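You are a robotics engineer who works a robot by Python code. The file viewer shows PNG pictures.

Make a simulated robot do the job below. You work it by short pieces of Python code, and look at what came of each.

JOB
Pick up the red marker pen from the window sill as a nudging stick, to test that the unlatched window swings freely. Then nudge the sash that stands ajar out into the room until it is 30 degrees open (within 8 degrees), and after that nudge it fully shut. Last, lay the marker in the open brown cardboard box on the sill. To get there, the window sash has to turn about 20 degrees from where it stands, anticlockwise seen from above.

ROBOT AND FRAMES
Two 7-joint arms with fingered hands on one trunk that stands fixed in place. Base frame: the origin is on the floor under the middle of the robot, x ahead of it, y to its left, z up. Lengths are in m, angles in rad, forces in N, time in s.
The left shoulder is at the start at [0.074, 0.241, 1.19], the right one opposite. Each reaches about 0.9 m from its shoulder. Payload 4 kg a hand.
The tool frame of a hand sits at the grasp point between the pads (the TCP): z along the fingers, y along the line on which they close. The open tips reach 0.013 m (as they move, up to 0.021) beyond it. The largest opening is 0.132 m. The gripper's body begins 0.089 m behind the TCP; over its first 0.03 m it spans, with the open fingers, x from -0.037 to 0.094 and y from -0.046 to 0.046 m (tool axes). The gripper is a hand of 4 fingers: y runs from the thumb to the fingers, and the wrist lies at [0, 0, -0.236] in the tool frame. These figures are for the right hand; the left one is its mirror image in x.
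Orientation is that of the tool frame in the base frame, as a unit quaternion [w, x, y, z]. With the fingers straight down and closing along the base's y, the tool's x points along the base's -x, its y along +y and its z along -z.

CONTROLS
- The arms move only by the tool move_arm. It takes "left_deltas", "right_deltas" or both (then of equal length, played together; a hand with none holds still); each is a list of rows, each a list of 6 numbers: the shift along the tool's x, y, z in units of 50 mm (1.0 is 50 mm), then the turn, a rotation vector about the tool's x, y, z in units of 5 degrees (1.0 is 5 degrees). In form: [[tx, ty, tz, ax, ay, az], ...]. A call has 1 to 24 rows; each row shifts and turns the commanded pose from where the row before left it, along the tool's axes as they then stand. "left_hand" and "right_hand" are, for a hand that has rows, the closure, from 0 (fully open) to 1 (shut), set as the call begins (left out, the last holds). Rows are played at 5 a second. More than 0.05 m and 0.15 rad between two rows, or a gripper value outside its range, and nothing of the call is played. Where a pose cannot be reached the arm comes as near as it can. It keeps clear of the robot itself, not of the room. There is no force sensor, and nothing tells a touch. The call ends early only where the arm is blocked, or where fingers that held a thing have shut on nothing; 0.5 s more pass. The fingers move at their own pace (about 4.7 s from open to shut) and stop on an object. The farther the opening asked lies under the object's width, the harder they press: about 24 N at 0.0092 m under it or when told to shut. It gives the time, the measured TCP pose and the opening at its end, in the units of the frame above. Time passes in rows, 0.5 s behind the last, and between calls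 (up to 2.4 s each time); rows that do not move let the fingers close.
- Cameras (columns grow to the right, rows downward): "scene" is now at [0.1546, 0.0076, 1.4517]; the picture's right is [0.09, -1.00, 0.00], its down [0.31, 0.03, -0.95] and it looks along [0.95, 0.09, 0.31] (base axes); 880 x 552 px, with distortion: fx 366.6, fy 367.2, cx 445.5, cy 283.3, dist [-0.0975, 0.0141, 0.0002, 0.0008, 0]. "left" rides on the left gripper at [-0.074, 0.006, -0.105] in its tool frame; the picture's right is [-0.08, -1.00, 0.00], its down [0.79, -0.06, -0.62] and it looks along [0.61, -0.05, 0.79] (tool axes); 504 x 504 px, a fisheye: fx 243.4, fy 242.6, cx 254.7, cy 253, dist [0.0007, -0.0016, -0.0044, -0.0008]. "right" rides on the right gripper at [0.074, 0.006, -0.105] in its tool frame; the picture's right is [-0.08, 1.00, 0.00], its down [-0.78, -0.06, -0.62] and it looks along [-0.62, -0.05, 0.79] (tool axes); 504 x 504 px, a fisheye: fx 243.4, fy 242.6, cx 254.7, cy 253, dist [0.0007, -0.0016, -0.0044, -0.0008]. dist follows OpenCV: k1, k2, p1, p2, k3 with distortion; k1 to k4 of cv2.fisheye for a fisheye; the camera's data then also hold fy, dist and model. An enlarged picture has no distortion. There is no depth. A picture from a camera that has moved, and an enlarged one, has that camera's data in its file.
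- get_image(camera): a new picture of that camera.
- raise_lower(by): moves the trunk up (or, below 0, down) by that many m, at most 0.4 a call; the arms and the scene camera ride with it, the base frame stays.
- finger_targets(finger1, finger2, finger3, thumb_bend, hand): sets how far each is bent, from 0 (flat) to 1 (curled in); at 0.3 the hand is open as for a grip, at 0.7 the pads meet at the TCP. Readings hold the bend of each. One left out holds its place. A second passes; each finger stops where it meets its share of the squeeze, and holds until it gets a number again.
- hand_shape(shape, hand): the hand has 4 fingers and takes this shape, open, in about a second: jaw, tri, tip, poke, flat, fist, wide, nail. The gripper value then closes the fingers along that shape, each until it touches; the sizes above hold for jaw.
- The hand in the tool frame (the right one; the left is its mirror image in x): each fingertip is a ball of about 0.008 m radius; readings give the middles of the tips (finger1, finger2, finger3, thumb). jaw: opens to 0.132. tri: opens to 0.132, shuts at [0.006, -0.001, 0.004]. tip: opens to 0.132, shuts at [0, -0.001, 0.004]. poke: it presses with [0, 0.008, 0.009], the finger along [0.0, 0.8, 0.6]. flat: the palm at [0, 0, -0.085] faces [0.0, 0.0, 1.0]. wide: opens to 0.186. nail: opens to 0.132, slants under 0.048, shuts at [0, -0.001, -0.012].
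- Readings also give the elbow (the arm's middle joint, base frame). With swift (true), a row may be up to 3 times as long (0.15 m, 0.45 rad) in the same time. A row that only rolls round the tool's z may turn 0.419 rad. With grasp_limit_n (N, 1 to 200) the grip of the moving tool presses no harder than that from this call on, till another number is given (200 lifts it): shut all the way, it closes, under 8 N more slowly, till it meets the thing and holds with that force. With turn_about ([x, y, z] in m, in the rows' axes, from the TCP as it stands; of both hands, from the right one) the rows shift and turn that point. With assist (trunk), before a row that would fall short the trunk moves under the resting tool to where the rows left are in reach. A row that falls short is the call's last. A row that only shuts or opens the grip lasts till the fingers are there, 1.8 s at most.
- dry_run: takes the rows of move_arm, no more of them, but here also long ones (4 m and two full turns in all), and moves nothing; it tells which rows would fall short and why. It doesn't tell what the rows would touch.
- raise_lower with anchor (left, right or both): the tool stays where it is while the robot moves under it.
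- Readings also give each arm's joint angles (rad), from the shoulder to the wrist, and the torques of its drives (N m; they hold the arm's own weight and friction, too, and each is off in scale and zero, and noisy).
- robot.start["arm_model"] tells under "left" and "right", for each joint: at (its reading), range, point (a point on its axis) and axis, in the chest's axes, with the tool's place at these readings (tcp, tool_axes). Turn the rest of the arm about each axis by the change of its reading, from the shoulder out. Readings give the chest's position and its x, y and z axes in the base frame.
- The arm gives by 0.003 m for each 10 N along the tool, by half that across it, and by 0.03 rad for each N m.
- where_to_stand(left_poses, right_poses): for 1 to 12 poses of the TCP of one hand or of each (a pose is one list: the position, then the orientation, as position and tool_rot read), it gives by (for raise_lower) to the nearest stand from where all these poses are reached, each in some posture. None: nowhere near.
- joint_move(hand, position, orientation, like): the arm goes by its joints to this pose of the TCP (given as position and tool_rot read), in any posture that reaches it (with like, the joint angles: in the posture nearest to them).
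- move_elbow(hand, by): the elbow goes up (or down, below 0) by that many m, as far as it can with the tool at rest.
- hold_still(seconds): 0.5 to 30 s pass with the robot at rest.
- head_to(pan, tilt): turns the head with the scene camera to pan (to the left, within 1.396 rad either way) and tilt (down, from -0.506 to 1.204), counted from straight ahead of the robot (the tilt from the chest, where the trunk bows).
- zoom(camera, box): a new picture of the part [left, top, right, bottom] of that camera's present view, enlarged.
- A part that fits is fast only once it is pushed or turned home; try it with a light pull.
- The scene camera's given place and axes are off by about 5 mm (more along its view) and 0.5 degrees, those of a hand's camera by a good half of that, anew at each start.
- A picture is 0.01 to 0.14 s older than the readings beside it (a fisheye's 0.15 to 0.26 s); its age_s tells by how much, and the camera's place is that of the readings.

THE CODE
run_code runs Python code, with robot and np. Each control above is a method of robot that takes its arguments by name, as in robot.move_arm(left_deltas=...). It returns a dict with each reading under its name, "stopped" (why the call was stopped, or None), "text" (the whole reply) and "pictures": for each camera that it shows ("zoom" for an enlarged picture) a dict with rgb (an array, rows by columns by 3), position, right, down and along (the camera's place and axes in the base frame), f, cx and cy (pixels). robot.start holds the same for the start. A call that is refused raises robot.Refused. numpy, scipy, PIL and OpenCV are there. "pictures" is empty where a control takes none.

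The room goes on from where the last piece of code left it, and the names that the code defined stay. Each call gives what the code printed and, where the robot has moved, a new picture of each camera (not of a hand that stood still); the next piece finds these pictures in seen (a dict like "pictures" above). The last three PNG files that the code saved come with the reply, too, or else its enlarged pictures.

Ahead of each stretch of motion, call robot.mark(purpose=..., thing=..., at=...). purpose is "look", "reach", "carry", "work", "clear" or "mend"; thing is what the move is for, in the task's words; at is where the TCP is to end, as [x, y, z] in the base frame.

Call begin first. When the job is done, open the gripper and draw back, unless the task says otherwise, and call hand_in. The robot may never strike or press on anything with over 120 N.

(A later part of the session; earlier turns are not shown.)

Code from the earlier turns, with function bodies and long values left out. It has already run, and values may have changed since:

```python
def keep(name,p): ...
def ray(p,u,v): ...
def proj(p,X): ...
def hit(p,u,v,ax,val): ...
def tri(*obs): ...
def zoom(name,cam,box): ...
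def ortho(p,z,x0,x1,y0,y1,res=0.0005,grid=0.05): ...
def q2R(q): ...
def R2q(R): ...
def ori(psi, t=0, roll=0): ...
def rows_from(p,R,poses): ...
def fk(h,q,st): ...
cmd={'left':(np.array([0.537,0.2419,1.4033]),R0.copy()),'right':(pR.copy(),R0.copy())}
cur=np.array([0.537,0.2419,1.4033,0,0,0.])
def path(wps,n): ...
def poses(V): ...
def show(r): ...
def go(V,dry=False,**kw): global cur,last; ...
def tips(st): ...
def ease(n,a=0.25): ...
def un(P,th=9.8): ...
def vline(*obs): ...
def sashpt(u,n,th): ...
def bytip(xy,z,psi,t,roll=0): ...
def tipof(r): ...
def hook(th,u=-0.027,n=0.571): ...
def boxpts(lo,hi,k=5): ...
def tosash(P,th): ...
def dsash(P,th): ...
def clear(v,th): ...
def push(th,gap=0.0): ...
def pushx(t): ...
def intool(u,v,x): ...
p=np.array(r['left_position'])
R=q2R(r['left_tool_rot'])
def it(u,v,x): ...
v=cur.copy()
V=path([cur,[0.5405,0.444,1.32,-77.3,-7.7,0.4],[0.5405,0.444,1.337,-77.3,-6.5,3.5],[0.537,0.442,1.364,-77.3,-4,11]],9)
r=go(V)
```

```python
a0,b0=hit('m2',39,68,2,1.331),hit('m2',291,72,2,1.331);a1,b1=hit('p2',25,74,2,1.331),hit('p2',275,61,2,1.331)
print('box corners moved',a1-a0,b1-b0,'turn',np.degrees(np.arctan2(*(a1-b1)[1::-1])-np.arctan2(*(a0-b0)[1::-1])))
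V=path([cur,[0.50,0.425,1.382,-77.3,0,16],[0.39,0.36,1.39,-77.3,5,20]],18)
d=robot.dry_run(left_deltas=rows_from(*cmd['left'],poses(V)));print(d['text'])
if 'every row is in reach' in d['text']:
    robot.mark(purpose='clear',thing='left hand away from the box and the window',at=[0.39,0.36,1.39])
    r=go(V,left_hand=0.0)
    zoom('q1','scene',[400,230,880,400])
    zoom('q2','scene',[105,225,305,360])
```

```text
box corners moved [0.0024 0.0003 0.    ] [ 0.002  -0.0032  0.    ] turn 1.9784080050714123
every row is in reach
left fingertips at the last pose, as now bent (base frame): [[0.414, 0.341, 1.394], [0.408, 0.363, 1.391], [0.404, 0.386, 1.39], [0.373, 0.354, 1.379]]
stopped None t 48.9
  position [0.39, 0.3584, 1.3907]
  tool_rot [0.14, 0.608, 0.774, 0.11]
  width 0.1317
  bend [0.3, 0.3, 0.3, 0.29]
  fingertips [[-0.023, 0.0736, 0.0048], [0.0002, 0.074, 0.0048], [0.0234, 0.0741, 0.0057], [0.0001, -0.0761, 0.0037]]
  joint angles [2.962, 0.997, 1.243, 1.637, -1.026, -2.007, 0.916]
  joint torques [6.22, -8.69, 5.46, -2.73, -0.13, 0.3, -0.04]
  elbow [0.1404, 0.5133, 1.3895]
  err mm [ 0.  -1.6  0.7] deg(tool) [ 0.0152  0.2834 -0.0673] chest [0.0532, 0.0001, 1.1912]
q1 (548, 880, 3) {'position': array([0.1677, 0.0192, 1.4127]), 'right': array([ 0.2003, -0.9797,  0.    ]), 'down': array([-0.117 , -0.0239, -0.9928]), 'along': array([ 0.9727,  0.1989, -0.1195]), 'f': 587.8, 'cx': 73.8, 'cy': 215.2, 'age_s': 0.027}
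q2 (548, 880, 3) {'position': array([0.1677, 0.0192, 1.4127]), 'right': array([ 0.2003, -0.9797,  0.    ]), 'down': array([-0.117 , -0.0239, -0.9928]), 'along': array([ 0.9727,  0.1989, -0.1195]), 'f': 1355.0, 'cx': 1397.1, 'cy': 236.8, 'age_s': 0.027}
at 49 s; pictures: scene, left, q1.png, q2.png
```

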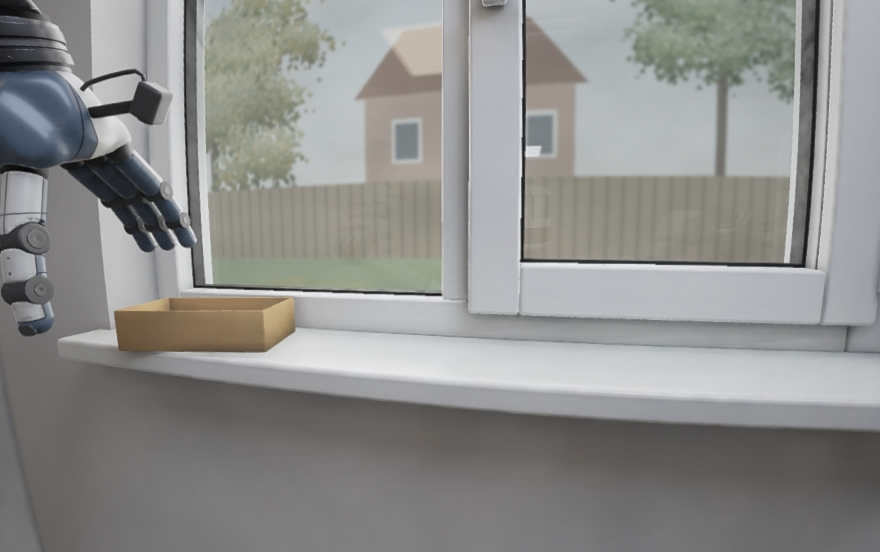

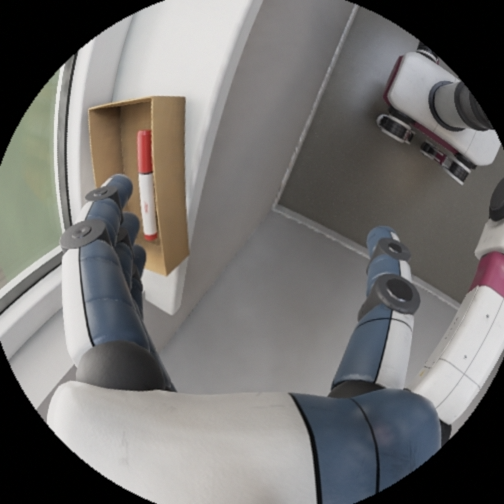

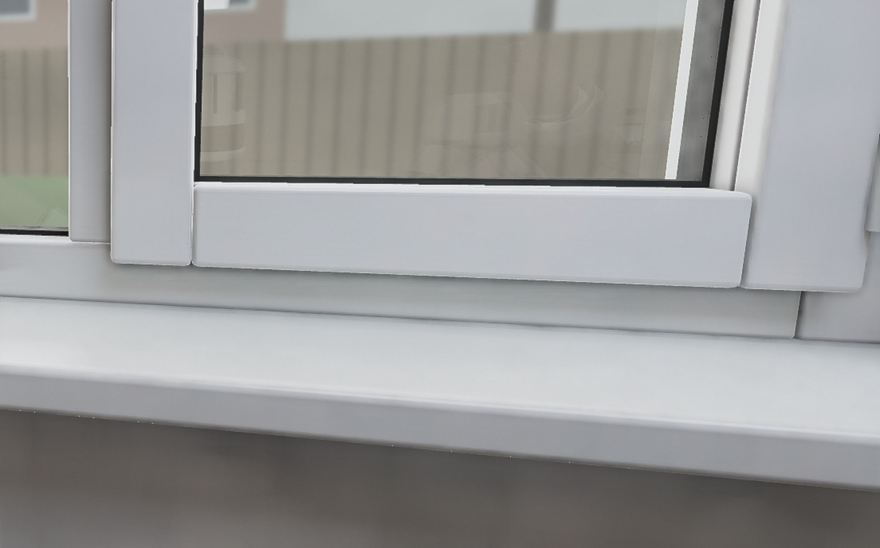

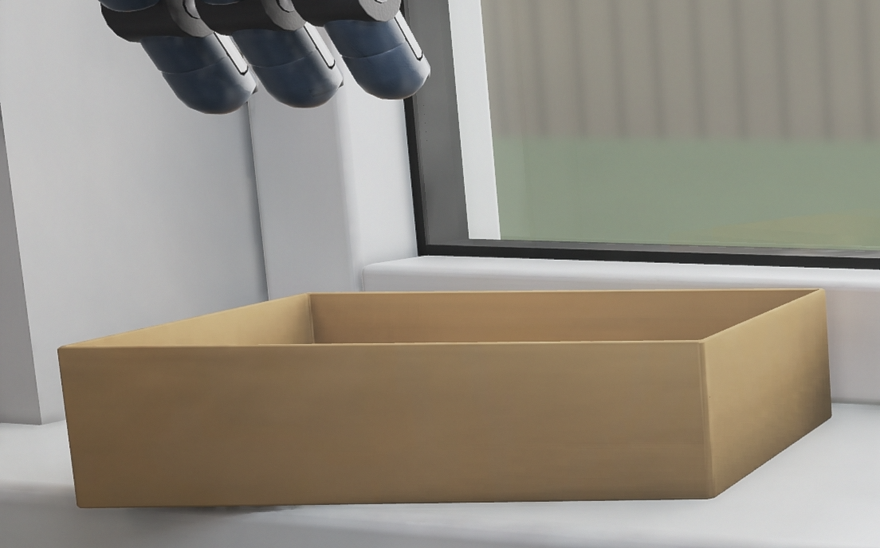

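Request:
hand_in()

```text
Handed in.
```

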